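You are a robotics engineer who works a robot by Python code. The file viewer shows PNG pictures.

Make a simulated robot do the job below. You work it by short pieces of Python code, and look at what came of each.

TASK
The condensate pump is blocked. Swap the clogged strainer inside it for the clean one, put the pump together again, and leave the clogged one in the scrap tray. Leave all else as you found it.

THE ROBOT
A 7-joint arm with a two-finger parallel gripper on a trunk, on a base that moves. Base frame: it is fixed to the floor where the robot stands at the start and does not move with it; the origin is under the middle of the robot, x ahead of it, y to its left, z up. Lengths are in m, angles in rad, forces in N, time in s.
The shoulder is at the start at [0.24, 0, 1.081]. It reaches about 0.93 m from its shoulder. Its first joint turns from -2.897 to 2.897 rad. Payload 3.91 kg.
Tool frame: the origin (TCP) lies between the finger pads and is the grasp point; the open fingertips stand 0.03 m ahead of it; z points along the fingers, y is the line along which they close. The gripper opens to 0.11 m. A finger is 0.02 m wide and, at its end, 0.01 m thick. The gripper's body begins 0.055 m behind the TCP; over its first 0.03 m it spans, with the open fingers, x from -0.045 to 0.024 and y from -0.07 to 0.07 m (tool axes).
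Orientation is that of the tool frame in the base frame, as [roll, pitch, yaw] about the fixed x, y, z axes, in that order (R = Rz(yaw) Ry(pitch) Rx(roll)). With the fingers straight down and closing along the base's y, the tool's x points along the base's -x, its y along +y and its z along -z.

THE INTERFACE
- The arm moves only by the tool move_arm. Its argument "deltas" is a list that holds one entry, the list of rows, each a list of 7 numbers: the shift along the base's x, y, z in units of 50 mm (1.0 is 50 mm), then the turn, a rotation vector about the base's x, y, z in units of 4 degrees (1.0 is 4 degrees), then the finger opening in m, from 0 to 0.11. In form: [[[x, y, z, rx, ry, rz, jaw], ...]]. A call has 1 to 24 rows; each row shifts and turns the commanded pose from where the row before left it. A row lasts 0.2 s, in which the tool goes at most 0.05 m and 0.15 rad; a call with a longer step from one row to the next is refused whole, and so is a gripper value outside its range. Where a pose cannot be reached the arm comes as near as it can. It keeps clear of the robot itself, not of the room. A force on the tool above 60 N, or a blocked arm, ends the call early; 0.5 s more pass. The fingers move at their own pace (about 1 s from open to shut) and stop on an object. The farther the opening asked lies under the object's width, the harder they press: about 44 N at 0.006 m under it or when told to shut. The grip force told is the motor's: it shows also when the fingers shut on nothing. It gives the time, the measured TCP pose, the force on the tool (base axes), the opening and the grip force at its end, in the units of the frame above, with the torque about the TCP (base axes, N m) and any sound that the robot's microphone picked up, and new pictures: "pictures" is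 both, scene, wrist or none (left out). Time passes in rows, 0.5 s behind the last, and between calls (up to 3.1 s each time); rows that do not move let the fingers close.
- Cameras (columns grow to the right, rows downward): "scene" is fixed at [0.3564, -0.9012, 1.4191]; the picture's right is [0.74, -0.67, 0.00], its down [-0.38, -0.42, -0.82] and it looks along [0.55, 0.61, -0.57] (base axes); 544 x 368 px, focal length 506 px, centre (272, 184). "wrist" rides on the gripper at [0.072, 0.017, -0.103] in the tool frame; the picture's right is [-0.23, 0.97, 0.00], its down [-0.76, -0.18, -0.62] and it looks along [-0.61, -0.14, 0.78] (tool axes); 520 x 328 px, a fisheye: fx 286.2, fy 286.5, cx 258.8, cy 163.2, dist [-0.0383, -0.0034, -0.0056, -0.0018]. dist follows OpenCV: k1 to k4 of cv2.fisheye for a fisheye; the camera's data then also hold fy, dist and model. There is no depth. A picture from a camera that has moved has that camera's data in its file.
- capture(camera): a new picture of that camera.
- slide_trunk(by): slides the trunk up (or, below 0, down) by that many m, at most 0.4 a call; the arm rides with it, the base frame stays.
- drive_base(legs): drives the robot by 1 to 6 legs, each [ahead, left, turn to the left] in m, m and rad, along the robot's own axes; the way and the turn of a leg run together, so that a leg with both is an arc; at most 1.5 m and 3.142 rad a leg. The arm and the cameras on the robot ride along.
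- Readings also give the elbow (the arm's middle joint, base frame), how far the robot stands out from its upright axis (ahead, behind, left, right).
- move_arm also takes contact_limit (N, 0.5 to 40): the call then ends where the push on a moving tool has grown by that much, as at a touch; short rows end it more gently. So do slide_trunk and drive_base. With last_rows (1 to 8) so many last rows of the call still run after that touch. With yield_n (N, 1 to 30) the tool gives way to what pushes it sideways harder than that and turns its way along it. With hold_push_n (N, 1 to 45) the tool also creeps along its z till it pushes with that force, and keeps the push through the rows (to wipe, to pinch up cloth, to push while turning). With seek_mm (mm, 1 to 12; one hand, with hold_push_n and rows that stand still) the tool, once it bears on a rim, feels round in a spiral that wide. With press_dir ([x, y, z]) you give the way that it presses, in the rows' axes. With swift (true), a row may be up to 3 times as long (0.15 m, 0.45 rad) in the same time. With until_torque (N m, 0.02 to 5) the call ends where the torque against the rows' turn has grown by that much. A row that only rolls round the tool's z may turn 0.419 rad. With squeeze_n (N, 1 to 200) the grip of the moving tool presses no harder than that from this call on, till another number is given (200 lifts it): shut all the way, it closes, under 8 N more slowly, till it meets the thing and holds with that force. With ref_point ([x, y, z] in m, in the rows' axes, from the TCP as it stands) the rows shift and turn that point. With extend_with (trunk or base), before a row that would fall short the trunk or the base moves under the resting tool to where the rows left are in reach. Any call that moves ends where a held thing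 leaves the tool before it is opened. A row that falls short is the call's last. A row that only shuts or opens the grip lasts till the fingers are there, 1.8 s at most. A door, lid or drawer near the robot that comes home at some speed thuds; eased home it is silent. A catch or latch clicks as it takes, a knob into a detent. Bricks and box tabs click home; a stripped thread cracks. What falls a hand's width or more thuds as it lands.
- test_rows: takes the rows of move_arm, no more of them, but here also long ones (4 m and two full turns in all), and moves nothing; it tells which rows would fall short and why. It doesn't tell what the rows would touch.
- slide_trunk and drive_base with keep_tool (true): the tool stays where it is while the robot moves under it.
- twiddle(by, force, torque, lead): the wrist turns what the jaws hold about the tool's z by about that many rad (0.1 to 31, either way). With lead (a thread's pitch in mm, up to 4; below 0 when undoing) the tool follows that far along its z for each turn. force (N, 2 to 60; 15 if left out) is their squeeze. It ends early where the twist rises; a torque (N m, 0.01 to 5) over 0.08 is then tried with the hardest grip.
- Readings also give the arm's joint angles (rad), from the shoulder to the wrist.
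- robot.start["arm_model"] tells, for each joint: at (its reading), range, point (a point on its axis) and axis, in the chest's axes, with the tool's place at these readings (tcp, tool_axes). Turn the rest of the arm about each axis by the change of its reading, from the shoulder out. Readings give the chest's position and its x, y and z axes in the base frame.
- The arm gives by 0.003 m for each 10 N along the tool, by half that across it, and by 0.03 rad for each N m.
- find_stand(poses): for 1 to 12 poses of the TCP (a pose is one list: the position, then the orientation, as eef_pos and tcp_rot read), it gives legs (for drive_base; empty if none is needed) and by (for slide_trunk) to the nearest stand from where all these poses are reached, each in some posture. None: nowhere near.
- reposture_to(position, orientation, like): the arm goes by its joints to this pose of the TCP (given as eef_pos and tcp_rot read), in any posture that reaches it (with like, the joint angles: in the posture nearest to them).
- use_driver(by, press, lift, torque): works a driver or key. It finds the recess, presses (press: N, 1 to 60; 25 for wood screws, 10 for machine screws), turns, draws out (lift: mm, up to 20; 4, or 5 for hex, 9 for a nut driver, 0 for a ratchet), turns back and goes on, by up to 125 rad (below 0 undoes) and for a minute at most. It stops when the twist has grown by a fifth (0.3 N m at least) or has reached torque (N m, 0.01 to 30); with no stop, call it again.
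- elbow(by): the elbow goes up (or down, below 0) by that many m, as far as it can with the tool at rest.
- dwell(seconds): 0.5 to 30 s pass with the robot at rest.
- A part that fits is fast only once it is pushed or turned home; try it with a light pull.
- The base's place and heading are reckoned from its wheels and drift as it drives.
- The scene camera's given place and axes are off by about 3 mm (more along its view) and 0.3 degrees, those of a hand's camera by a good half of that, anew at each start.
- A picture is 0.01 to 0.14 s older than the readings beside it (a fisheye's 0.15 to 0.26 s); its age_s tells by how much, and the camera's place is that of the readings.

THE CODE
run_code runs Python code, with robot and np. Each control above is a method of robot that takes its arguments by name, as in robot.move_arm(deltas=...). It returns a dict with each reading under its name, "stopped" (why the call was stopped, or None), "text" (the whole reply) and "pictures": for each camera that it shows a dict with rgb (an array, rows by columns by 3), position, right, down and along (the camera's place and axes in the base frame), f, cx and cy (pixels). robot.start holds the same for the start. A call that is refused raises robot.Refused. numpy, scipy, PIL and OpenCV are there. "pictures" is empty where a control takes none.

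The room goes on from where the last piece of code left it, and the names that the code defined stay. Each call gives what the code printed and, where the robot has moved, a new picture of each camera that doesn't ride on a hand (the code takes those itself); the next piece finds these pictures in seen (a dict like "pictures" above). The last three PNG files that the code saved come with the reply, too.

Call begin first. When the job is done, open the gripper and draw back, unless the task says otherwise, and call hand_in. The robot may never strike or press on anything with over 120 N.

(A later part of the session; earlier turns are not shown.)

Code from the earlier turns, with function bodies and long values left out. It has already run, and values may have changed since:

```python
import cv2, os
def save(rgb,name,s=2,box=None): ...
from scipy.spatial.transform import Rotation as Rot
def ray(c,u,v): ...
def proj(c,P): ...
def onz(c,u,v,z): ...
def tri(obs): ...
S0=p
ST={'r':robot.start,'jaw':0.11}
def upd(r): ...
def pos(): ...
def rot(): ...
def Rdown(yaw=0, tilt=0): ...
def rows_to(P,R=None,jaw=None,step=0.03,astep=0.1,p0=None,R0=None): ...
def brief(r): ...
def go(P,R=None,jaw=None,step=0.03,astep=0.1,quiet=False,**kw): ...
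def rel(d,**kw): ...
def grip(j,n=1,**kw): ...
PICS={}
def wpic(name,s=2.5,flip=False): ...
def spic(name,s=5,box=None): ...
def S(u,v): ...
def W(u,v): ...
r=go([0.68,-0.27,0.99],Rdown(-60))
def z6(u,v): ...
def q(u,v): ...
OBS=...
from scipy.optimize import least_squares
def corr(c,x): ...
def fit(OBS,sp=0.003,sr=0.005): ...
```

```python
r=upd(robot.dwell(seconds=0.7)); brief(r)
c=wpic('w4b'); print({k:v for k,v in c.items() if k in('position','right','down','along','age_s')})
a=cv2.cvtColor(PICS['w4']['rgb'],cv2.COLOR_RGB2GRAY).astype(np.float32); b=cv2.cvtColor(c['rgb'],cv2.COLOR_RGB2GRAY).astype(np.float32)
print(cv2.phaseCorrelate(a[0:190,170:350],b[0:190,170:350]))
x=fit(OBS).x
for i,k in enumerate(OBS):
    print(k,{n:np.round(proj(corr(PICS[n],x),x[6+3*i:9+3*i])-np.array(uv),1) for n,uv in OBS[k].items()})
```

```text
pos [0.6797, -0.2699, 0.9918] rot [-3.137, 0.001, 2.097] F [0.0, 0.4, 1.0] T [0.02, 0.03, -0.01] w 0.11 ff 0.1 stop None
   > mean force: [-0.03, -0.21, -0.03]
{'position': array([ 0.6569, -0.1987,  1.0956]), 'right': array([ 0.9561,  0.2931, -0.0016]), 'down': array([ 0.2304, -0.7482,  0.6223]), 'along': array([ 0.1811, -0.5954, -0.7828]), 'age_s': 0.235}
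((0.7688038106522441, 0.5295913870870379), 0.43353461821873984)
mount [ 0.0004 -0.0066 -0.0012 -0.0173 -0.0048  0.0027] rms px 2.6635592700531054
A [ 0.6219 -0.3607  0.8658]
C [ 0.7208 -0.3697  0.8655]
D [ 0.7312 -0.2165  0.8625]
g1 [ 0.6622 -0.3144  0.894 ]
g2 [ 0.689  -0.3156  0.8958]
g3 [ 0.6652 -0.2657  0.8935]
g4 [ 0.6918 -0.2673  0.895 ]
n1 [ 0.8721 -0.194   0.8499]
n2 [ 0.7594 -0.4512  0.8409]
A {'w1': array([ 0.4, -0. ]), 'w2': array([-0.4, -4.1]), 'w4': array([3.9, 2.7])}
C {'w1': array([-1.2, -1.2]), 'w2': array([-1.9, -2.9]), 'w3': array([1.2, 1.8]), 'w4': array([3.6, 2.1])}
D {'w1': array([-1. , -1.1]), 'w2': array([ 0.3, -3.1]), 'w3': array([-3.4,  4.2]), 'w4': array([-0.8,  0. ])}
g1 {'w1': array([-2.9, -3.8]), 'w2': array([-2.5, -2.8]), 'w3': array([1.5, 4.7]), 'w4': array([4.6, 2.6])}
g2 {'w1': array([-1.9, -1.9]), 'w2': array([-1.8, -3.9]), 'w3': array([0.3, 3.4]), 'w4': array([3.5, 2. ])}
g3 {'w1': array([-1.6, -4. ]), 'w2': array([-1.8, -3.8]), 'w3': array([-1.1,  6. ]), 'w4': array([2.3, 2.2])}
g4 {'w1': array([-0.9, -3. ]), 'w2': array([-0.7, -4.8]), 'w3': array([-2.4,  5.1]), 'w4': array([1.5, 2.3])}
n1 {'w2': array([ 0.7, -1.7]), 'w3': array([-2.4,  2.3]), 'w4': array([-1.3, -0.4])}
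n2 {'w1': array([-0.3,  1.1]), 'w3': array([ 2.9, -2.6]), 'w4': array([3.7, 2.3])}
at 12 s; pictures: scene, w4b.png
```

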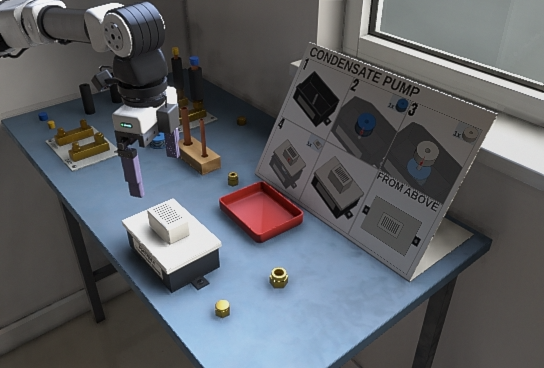

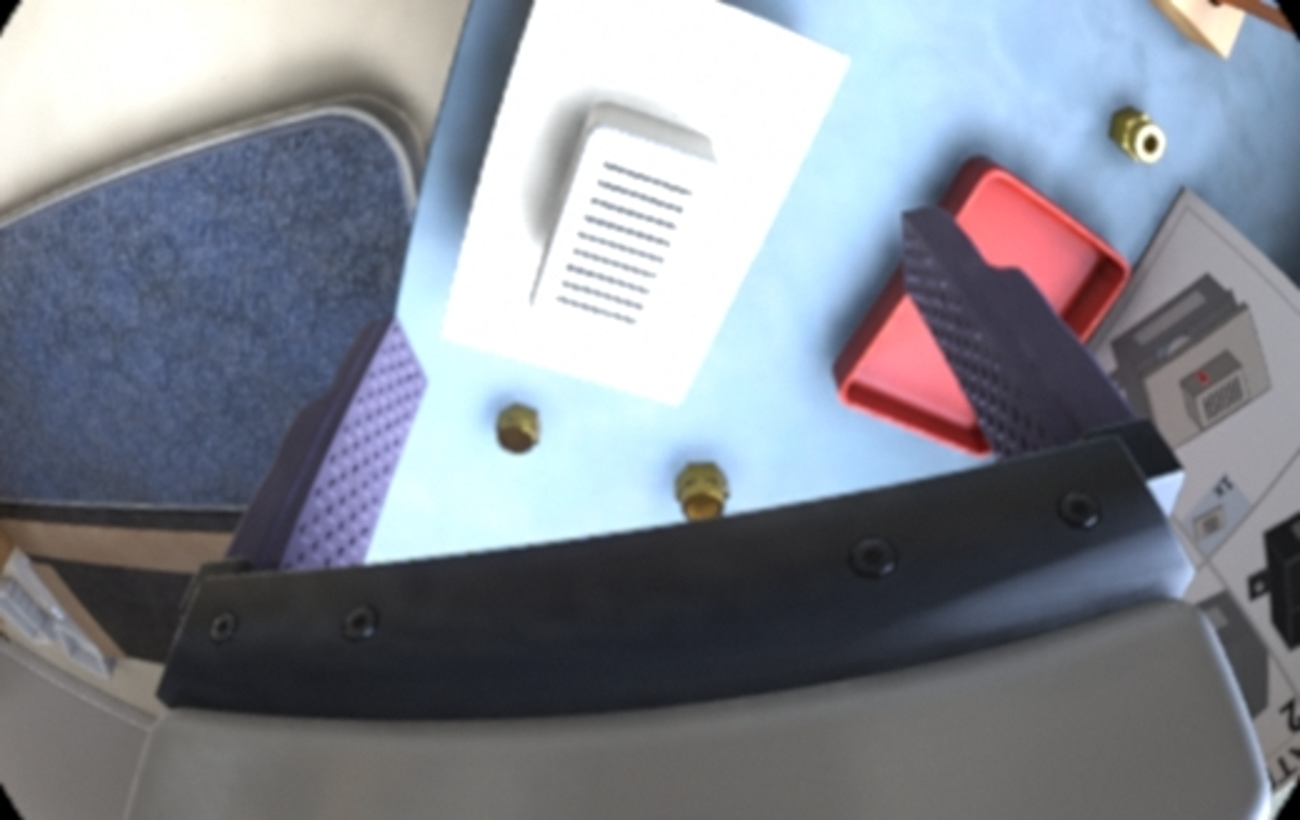

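```python
def wpic(name,s=2.5,wait=0.7):
    if wait: upd(robot.dwell(seconds=wait))
    c=robot.capture(camera='wrist')['pictures']['wrist']; PICS[name]=c
    c['tcp']=pos(); c['R']=rot()
    save(c['rgb'],name+'.png',s); return c
r=go([0.66,-0.27,0.99],Rdown(80)); c=wpic('w3')
r=go([0.69,-0.29,0.99],Rdown(0)); c=wpic('w2')
r=go([0.61,-0.29,0.96],Rdown(0)); c=wpic('w1')
```

```text
pos [0.6595, -0.27, 0.989] rot [3.139, -0.001, -1.748] F [0.1, 0.3, -0.1] T [-0.08, -0.01, -0.02] w 0.11 ff 0.0 stop None
   > joints allow a turn about the tool's z of: [2.618, -3.316]
pos [0.6881, -0.2885, 0.9898] rot [3.141, -0.001, -3.139] F [-0.3, 0.3, 0.1] T [-0.06, -0.02, 0.01] w 0.11 ff 0.1 stop None
   > joints allow a turn about the tool's z of: [1.222, -4.887]
pos [0.6108, -0.2905, 0.9621] rot [3.139, 0.002, 3.139] F [-0.7, -0.2, -0.3] T [-0.03, 0.0, 0.02] w 0.11 ff 0.0 stop None
   > joints allow a turn about the tool's z of: [1.396, -4.712]
at 24 s; pictures: scene, w3.png, w2.png, w1.png
```

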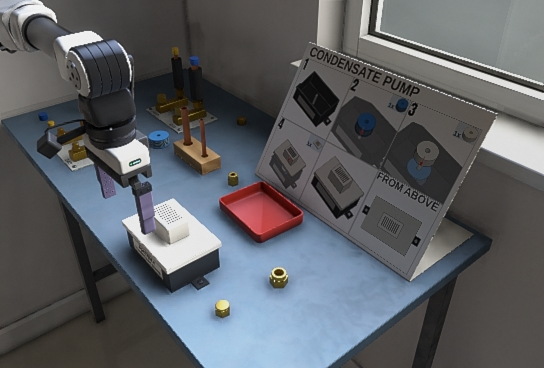

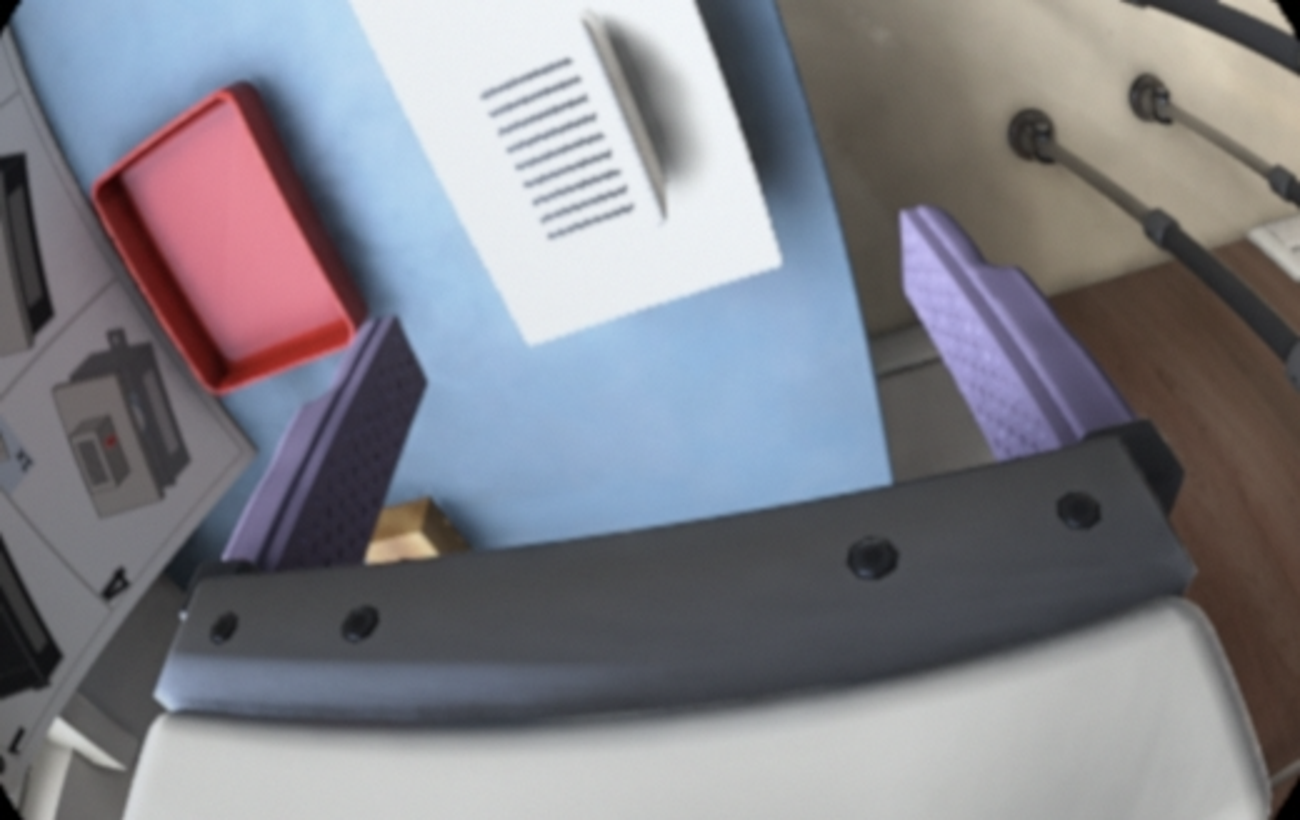

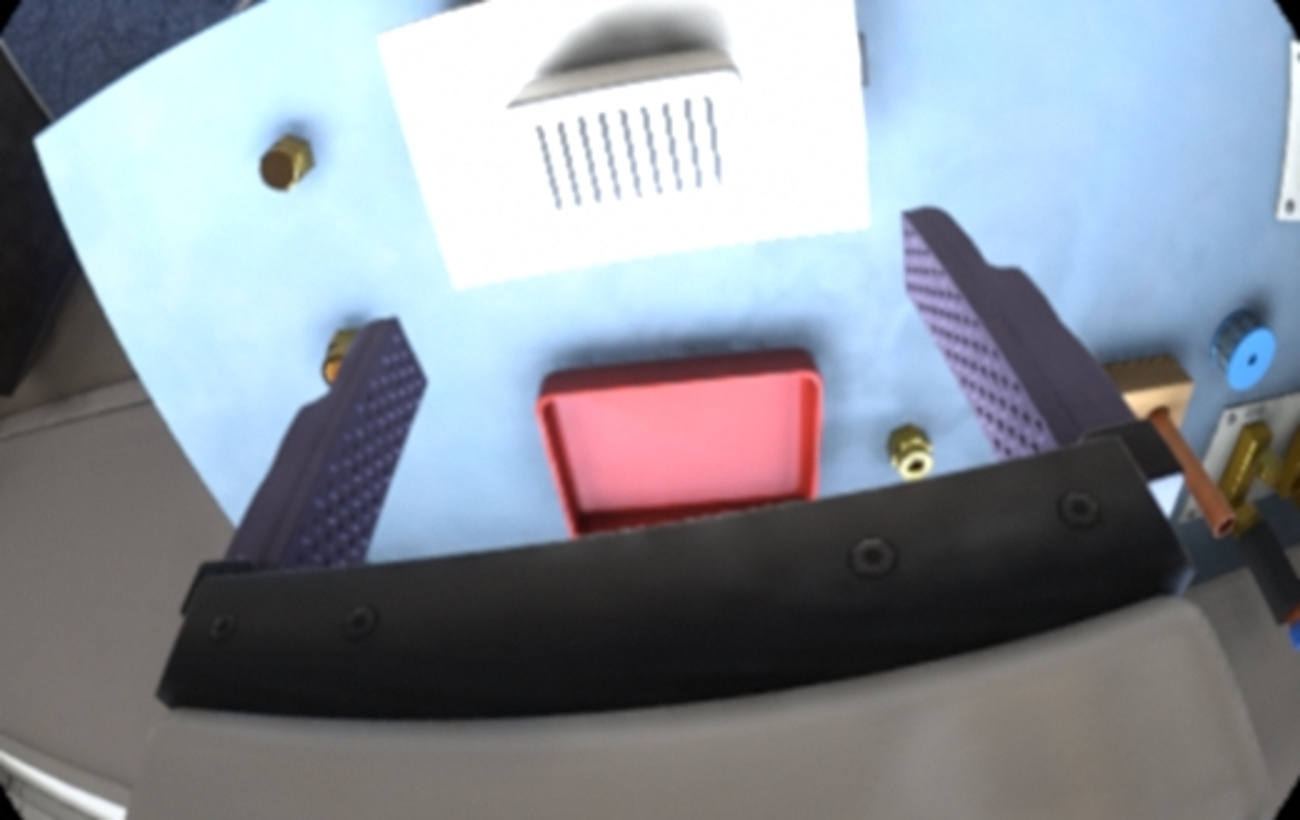

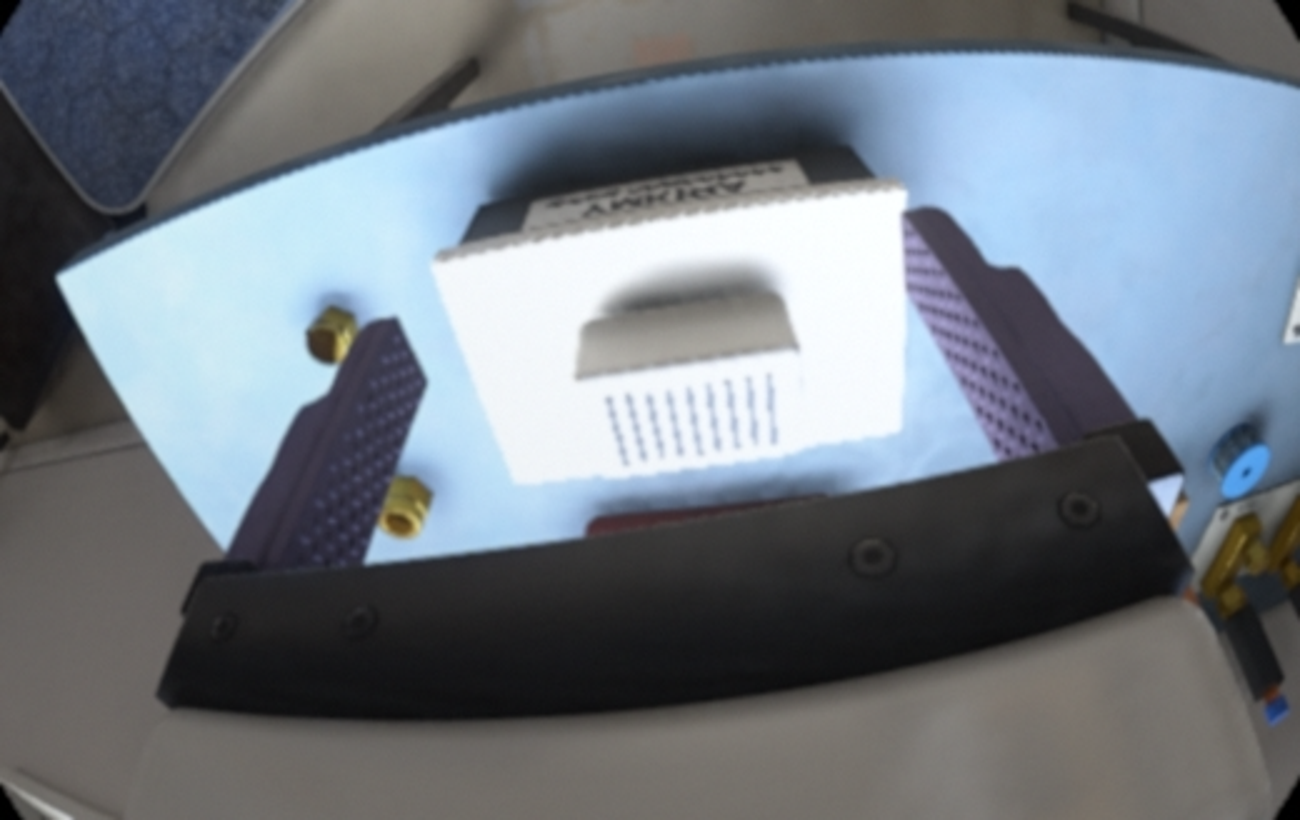

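```python
OBS={'A':{'w1':q(433,265),'w2':q(378,37),'w4b':q(442,339)},
'B':{'w1':q(907,193),'w3':q(781,265)},
'C':{'w1':q(517,484),'w2':q(456,291),'w4b':q(678,406)},
'D':{'w1':q(901,432),'w2':q(869,229),'w3':q(530,346),'w4b':q(850,57)},
'g1':{'w1':q(609,396),'w2':q(539,125),'w3':q(572,60),'w4b':q(557,299)},
'g2':{'w1':q(625,466),'w2':q(559,210),'w3':q(482,97),'w4b':q(636,322)},
'g3':{'w1':q(771,372),'w2':q(710,96),'w3':q(634,207),'w4b':q(604,165)},
'g4':{'w1':q(775,444),'w2':q(720,184),'w3':q(548,238),'w4b':q(692,191)},
'm1':{'w1':q(576,380),'w2':q(507,107),'w3':q(585,14),'w4b':q(531,304)},
'm3':{'w1':q(799,349),'w2':q(739,71),'w3':q(664,221)},
'n1':{'w2':q(914,465),'w4b':q(1150,144)},
'n2':{'w1':q(398,523),'w4b':q(704,506)},
'cap':{'w1':q(323,343),'w2':q(277,171),'w4b':q(517,435)},
}
for k,o in OBS.items():
    P,e=tri([(PICS[n],*uv) for n,uv in o.items()]); print(k,P,np.round(np.array(e)*1000,1))
s=fit(OBS,0.0015,0.003)
```

```text
A [ 0.6226 -0.3647  0.8638] [0.8 0.5 0.6]
B [ 0.6315 -0.2112  0.8626] [0.5 0.5]
C [ 0.7232 -0.3708  0.8627] [0.6 0.9 0.5]
D [ 0.7322 -0.216   0.8618] [0.2 0.6 0.3 0.6]
g1 [ 0.6619 -0.3139  0.8991] [0.5 0.2 0.1 0.4]
g2 [ 0.6887 -0.3154  0.9   ] [0.4 0.2 0.1 0.5]
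g3 [ 0.6645 -0.2662  0.8989] [0.7 0.2 0.4 0.7]
g4 [ 0.6917 -0.2678  0.8989] [0.4 0.4 0.4 0.6]
m1 [ 0.6549 -0.3226  0.8947] [1.6 0.2 1.7 1.2]
m3 [ 0.6595 -0.2568  0.8958] [0.7 0.3 0.9]
n1 [ 0.8996 -0.1855  0.8217] [0.4 0.4]
n2 [ 0.7696 -0.4612  0.8254] [0.6 0.6]
cap [ 0.6632 -0.4524  0.814 ] [0.8 1.2 1.9]
mount [-0.0006  0.0002  0.0001 -0.0015  0.0018  0.0022] rms px 0.5571432559612594
A [ 0.6229 -0.3648  0.8641]
B [ 0.6317 -0.2115  0.8641]
C [ 0.7233 -0.3709  0.8635]
D [ 0.7319 -0.2164  0.8634]
g1 [ 0.662  -0.3139  0.9001]
g2 [ 0.6886 -0.3154  0.9011]
g3 [ 0.6646 -0.2664  0.9   ]
g4 [ 0.6917 -0.268   0.9   ]
m1 [ 0.655  -0.3225  0.8958]
m3 [ 0.6596 -0.2569  0.8969]
n1 [ 0.8982 -0.1864  0.8246]
n2 [ 0.7695 -0.4611  0.8263]
cap [ 0.6636 -0.4523  0.8145]
at 24 s; pictures: none, as the robot has not moved
```

```python
MX=s.x[:6].copy(); PTS={k:s.x[6+3*i:9+3*i] for i,k in enumerate(OBS)}
r=go([0.66,-0.2,1.02],Rdown(0),quiet=True)
r=go([0.70,-0.03,1.02],Rdown(0)); c=wpic('w5')
r=go([0.79,0.075,0.98],Rdown(0)); c=wpic('w6'); print(r['joint angles'],r['elbow'])
```

```text
pos [0.6974, -0.0305, 1.0195] rot [-3.14, -0.001, -3.139] F [-0.6, 0.5, -0.5] T [-0.02, 0.01, -0.02] w 0.11 ff 0.0 stop None
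   > joints allow a turn about the tool's z of: [0.873, -5.236]
pos [0.7899, 0.0738, 0.9793] rot [-3.14, -0.003, -3.139] F [0.1, -0.5, -1.1] T [0.01, 0.01, -0.05] w 0.11 ff 0.1 stop None
   > joints allow a turn about the tool's z of: [0.524, -5.585]
[-0.916, 1.721, 1.463, 1.543, 1.419, 1.684, 2.494] [0.4822, 0.2605, 1.1397]
at 29 s; pictures: scene, w5.png, w6.png
```

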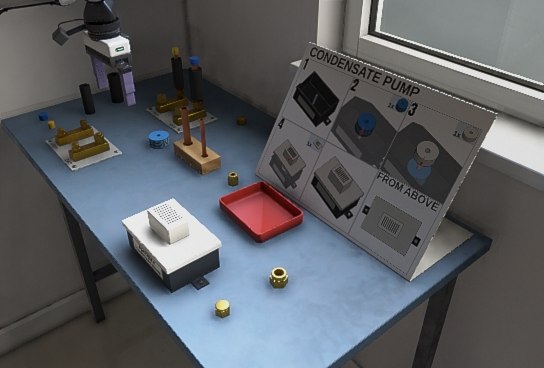

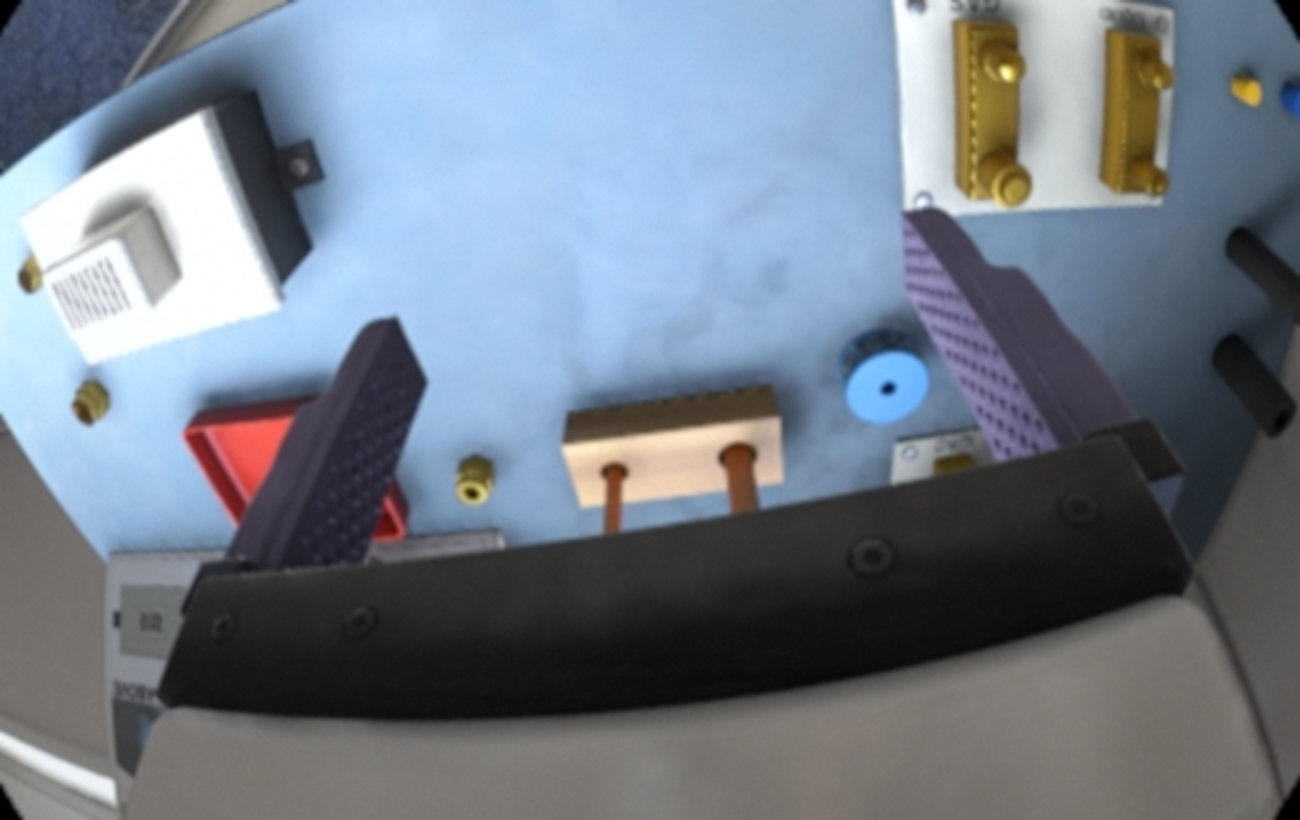

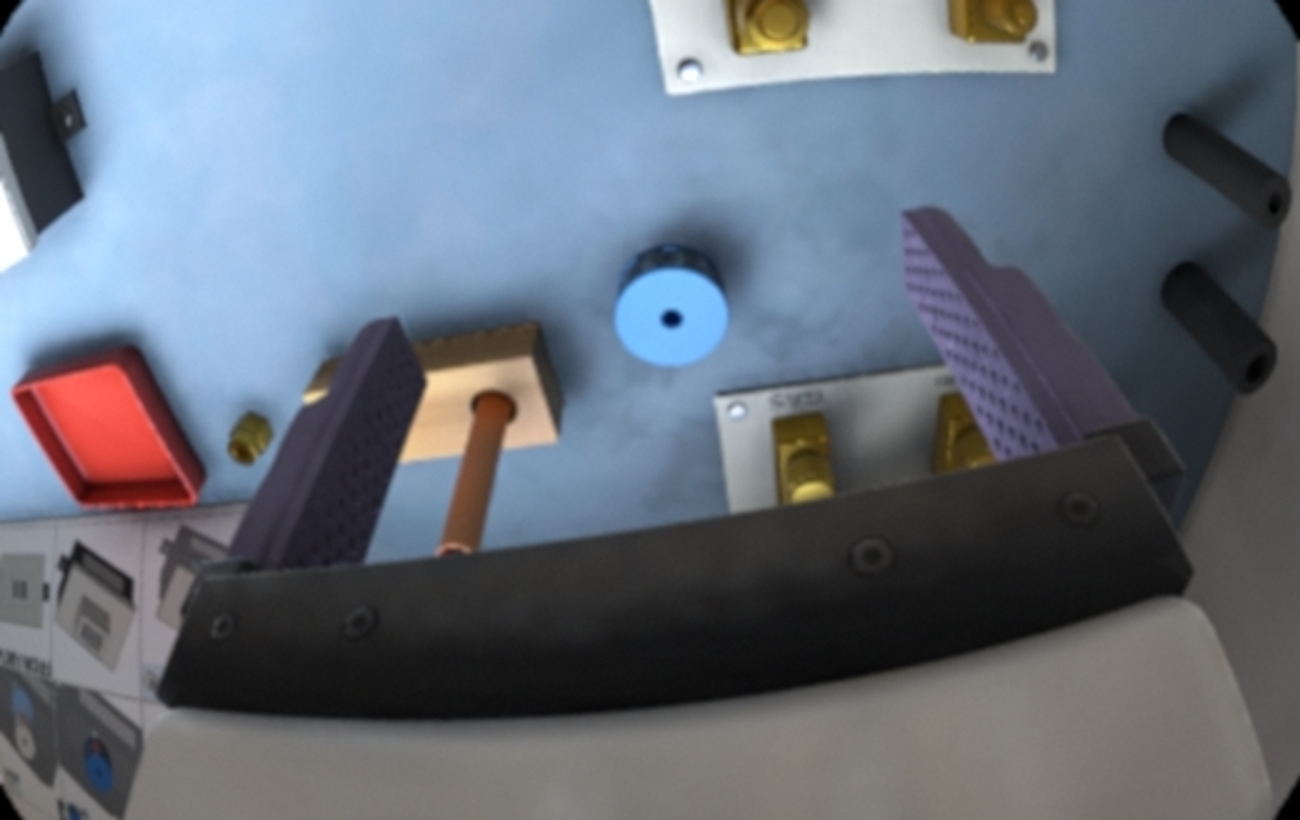

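```python
def C(n): return corr(PICS[n],MX)
def T(**o): 
    P,e=tri([(C(n),*q(*uv)) for n,uv in o.items()]); return P,np.round(np.array(e)*1000,1)
print('strainer hole',T(w5=(888,388),w6=(672,318),w2=(1252,359),w1=(1246,472)))
print('plate corner',T(w5=(896,439),w6=(714,394),w2=(1226,409)))
print('pipe top small', onz(C('w2'),*q(1226,527),0.92))
print('pipe big base',T(w5=(737,458),w6=(494,407)))
print('pipe big top',tri([(C('w6'),*q(455,552)),(S0,553/3,326/3)]))
print('tank corner',T(w5=(311,247),w6=(82,196)),T(w5=(255,91),w6=(40,54),w1=(848,145)))
print('tab',T(w5=(300,169),w6=(69,120)))
for uv in [(615,318),(728,318),(672,268),(672,366)]: print(onz(C('w6'),*q(*uv),0.822))
for uv in [(669,95),(1055,72),(538,323),(563,405)]: print(onz(C('w6'),*q(*uv),0.803))
print(onz(C('w5'),*q(893,5),0.803),onz(C('w5'),*q(569,411),0.80),onz(C('w5'),*q(295,2),0.80))
```

```text
strainer hole (array([0.8738, 0.0655, 0.8255]), array([0.9, 0.5, 0.6, 1.8]))
plate corner (array([0.9318, 0.0755, 0.8063]), array([1.3, 0.3, 1. ]))
pipe top small [ 0.9006 -0.02    0.92  ]
pipe big base (array([ 0.8995, -0.0234,  0.8292]), array([0.3, 0.3]))
pipe big top (array([ 0.8925, -0.0207,  0.9216]), [0.0004168629899397441, 0.0004168629899395991])
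tank corner (array([ 0.728 , -0.2187,  0.8029]), array([0.8, 0.8])) (array([ 0.6368, -0.2148,  0.7996]), array([1. , 1.4, 0.5]))
tab (array([ 0.6853, -0.2061,  0.8018]), array([0.7, 0.7]))
[0.8702 0.0419 0.822 ]
[0.8808 0.0891 0.822 ]
[0.852  0.0706 0.822 ]
[0.9003 0.0605 0.822 ]
[0.7846 0.0843 0.803 ]
[0.7939 0.2549 0.803 ]
[0.8756 0.0028 0.803 ]
[0.9247 0.0002 0.803 ]
[0.6743 0.0896 0.803 ] [ 0.8682 -0.1143  0.8   ] [ 0.6016 -0.176   0.8   ]
at 29 s; pictures: none, as the robot has not moved
```

```python
r=go([0.70,-0.03,1.01],Rdown(0),quiet=True)
r=go([0.677,-0.291,0.96],Rdown(-3.3),jaw=0.095)
upd(robot.dwell(seconds=0.5))
r=go([0.677,-0.291,0.902],Rdown(-3.3),step=0.01,contact_limit=6)
c=wpic('w7'); brief(ST['r'])
spic('s7',6,(90,130,250,300))
```

```text
pos [0.6794, -0.2922, 0.9607] rot [-3.141, -0.001, 3.092] F [-0.5, -0.7, -0.1] T [-0.01, -0.02, -0.01] w 0.0949 ff 0.0 stop None
   > joints allow a turn about the tool's z of: [1.222, -4.887]
pos [0.6757, -0.2914, 0.9007] rot [-3.137, 0.001, 3.078] F [0.5, 0.2, 0.1] T [0.01, -0.02, 0.01] w 0.0949 ff 0.1 stop None
   > joints allow a turn about the tool's z of: [1.222, -4.887]
pos [0.6756, -0.2913, 0.901] rot [-3.138, 0.0, 3.08] F [-0.3, 0.0, -0.2] T [-0.01, -0.01, 0.02] w 0.0949 ff 0.0 stop None
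   > mean force: [-0.32, 0.0, 0.03]
at 37 s; pictures: scene, w7.png, s7.png
```

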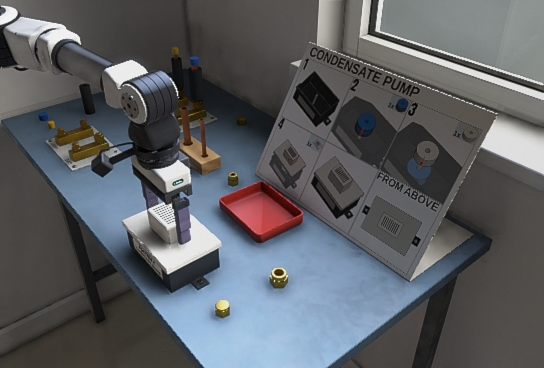

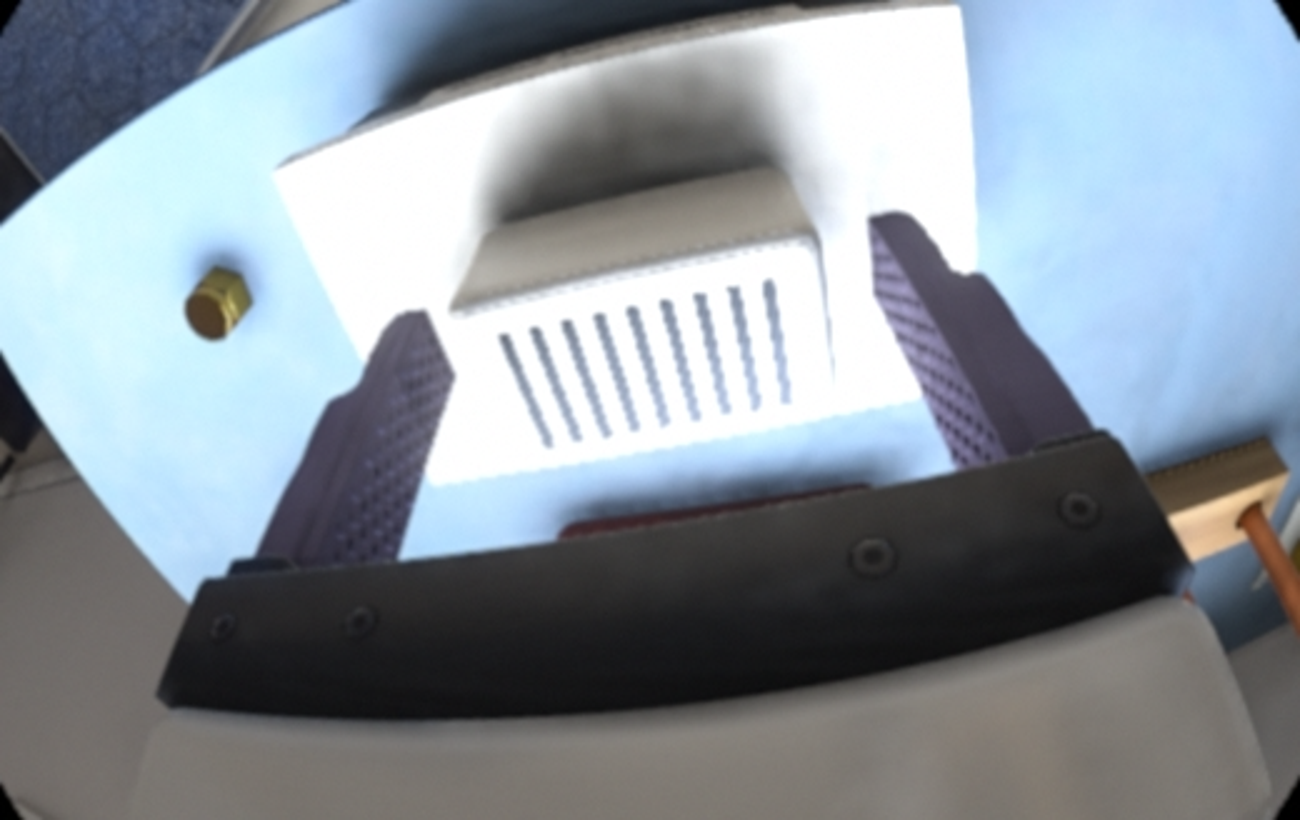

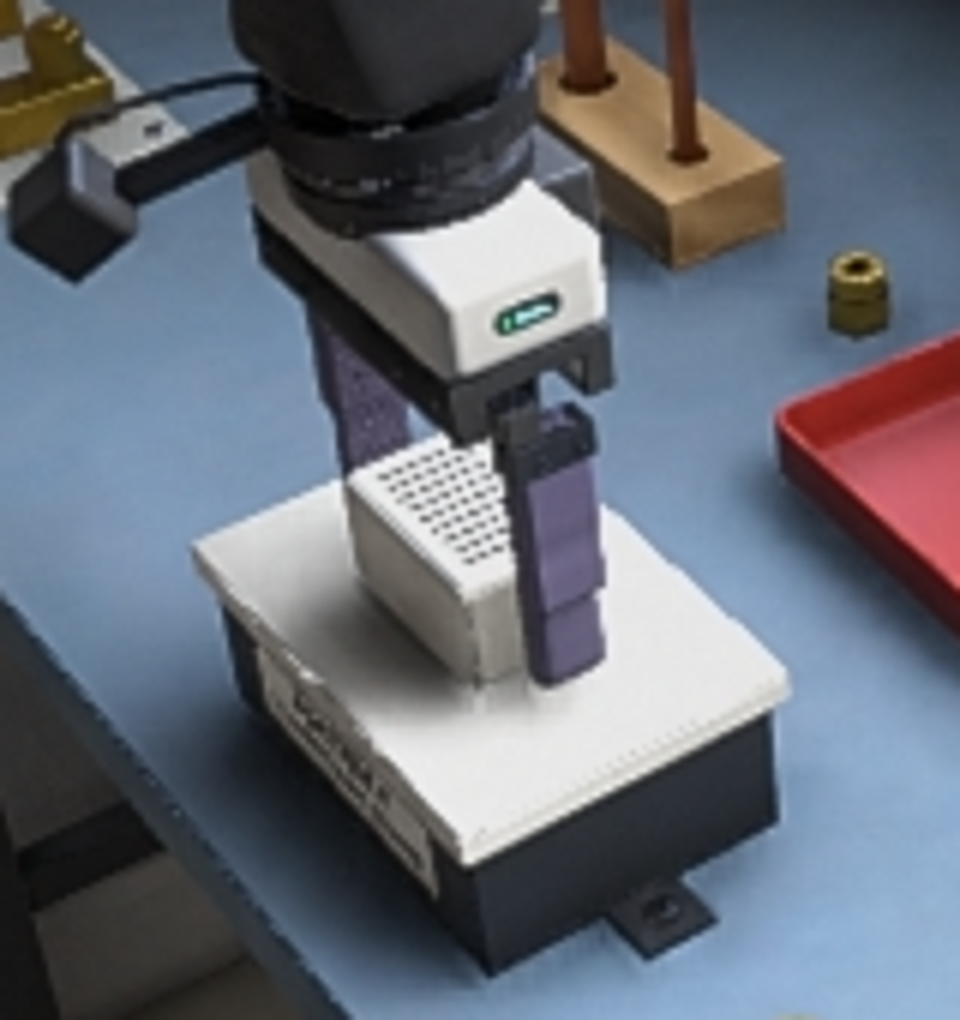

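```python
def settle(t=0.5): return upd(robot.dwell(seconds=t))
r=go([0.677,-0.2908,0.900],Rdown(-3.3)); settle()
r=grip(0.0,squeeze_n=30); r=settle(); brief(r)
LIDGRIP=(pos(),rot())
r=rel([0,0,0.012],step=0.002,contact_limit=15); r=settle(); brief(r)
c=wpic('w8',wait=0); spic('s8',6,(90,130,250,300))
```

```text
pos [0.6759, -0.2912, 0.9004] rot [-3.138, 0.0, 3.08] F [0.6, 0.4, -0.4] T [0.02, -0.03, -0.01] w 0.0949 ff 0.1 stop None
   > joints allow a turn about the tool's z of: [1.222, -4.887]
pos [0.6776, -0.2909, 0.8998] rot [3.136, -0.001, 3.081] F [-2.3, -2.9, -0.7] T [0.04, 0.01, 0.04] w 0.0699 ff 26.5 stop None
   > mean force: [-0.67, -1.41, 0.12]
   > joints allow a turn about the tool's z of: [1.222, -4.887]
   > heard: pop
pos [0.6776, -0.2909, 0.8998] rot [3.136, -0.001, 3.081] F [-2.7, -3.2, -0.3] T [0.03, 0.01, 0.02] w 0.0699 ff 26.2 stop None
   > mean force: [-1.7, -2.84, 0.1]
pos [0.6777, -0.2889, 0.9097] rot [3.136, -0.002, 3.083] F [-0.6, 0.5, -2.7] T [0.02, -0.01, 0.0] w 0.0699 ff 26.4 stop None
   > joints allow a turn about the tool's z of: [1.222, -4.887]
pos [0.6776, -0.2891, 0.9098] rot [3.135, -0.003, 3.079] F [-0.1, -0.3, -2.7] T [-0.03, 0.02, -0.01] w 0.0699 ff 26.9 stop None
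   > mean force: [0.28, 0.38, -2.03]
at 43 s; pictures: scene, w8.png, s8.png
```

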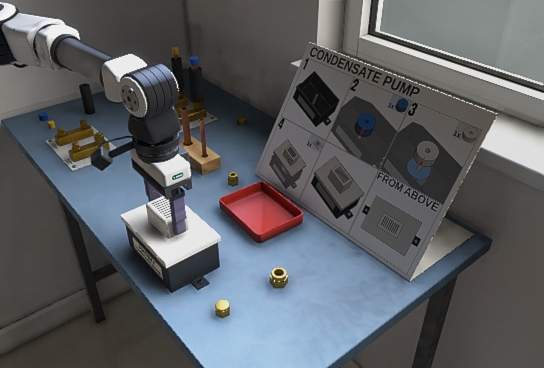

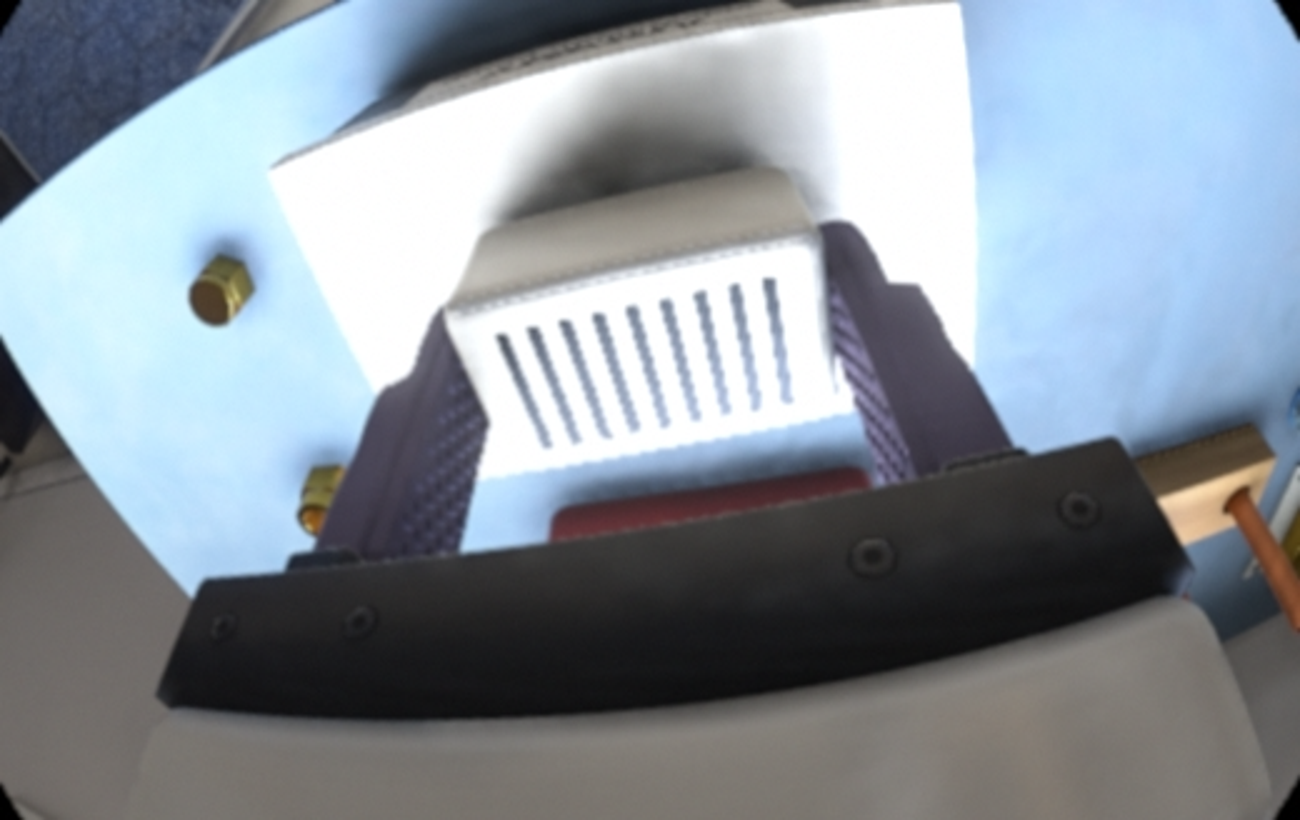

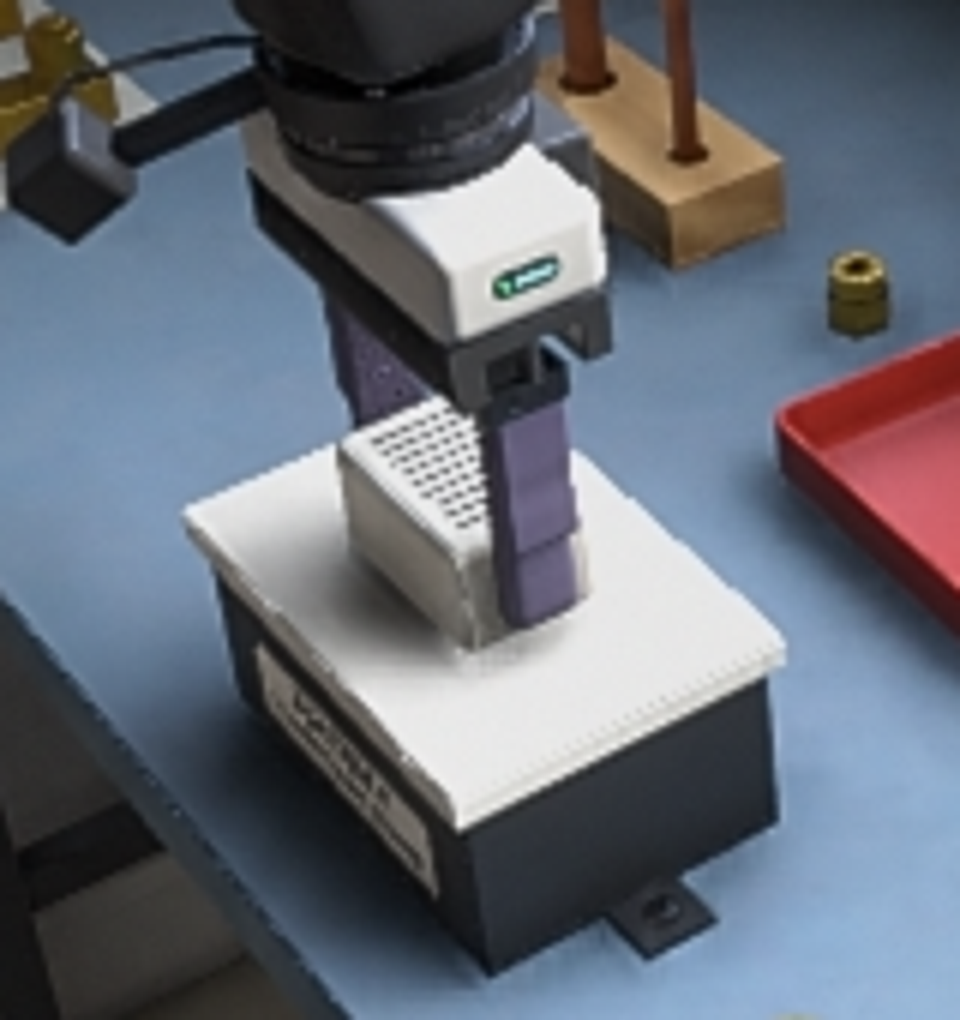

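```python
r=rel([0,0,0.03],step=0.005,contact_limit=10)
r=rel([0,0,0.06],step=0.015); settle()
spic('s9',6,(90,110,250,300))
```

```text
pos [0.679, -0.2901, 0.9412] rot [3.137, -0.003, 3.079] F [-0.4, 0.3, -1.5] T [0.03, -0.01, -0.01] w 0.0699 ff 26.3 stop None
   > joints allow a turn about the tool's z of: [1.222, -4.887]
pos [0.6797, -0.2901, 1.0022] rot [3.135, -0.003, 3.079] F [0.5, 0.0, -2.5] T [0.01, 0.0, -0.05] w 0.0699 ff 26.2 stop None
   > joints allow a turn about the tool's z of: [1.222, -4.887]
at 46 s; pictures: scene, s9.png
```

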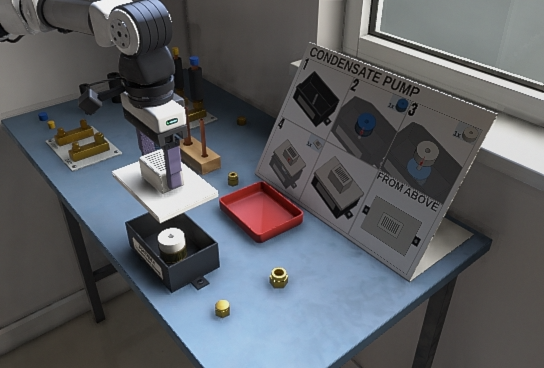

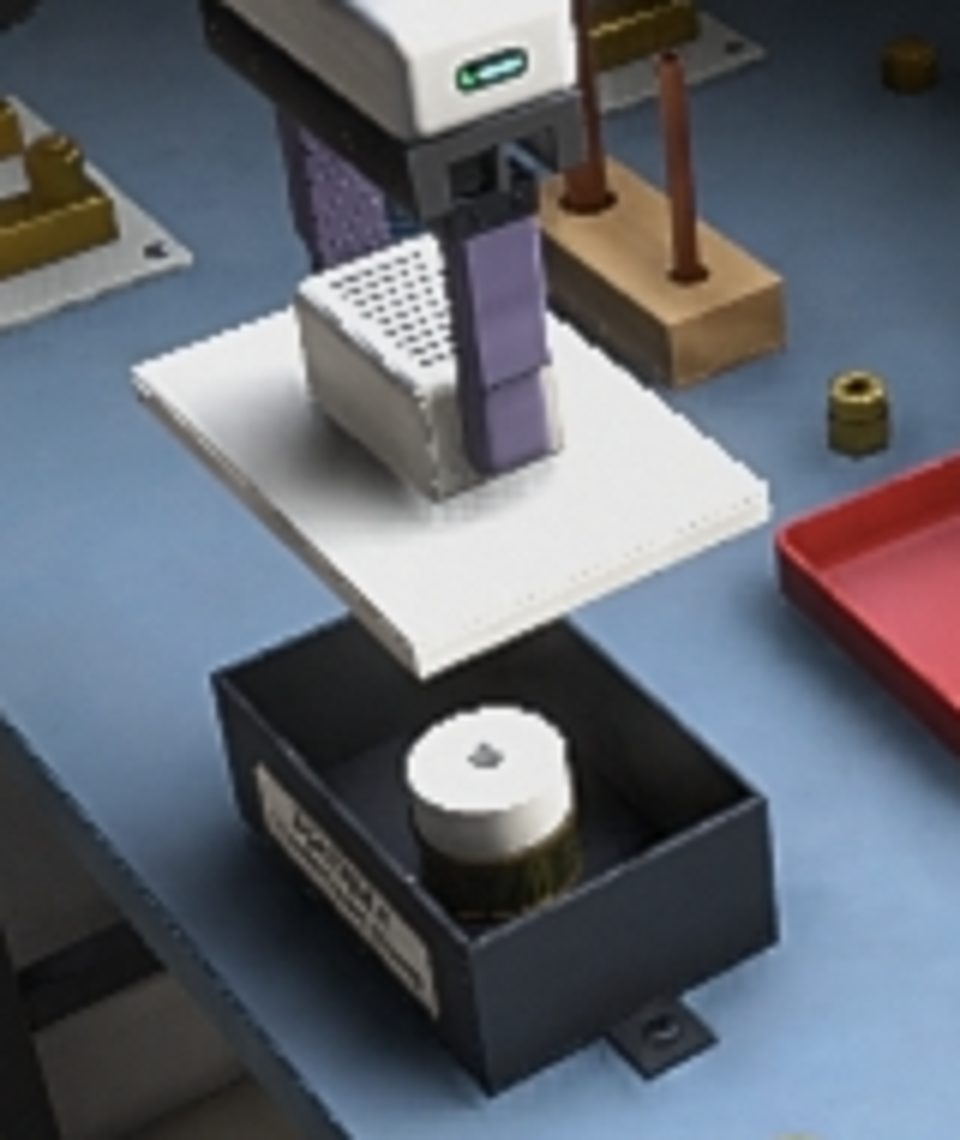

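```python
r=go([0.69,-0.04,0.99],Rdown(-3.3),step=0.025)
r=go([0.69,-0.04,0.875],Rdown(-3.3),step=0.02); settle()
r=rel([0,0,-0.04],step=0.002,contact_limit=4); r=settle(); brief(r)
c=wpic('w10',wait=0); spic('s10',6,(70,90,230,260))
```

```text
pos [0.6892, -0.0395, 0.9913] rot [3.14, 0.001, 3.09] F [0.2, 0.3, -2.3] T [0.01, 0.01, -0.01] w 0.0699 ff 26.2 stop None
   > joints allow a turn about the tool's z of: [0.873, -5.236]
pos [0.6891, -0.0423, 0.8725] rot [3.141, -0.002, 3.08] F [0.9, -0.3, -2.4] T [0.01, 0.01, 0.0] w 0.0699 ff 26.5 stop None
   > joints allow a turn about the tool's z of: [0.873, -5.061]
pos [0.6879, -0.0406, 0.8514] rot [3.137, -0.002, 3.082] F [0.8, -0.2, -2.4] T [-0.02, -0.02, -0.03] w 0.0699 ff 26.1 stop stopped in row 14: the force on the tool changed by as much as was asked; the commanded pose now lies on the row's line, as far along as the tool got
   > joints allow a turn about the tool's z of: [0.873, -5.061]
   > stopped in row 14: the force on the tool changed by as much as was asked; the commanded pose now lies on the row's line, as far along as the tool got
pos [0.6899, -0.041, 0.8524] rot [-3.135, -0.001, 3.084] F [0.1, 0.0, -1.1] T [0.12, 0.01, 0.03] w 0.0699 ff 26.7 stop None
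   > mean force: [0.1, 0.28, -1.6]
at 55 s; pictures: scene, w10.png, s10.png
```

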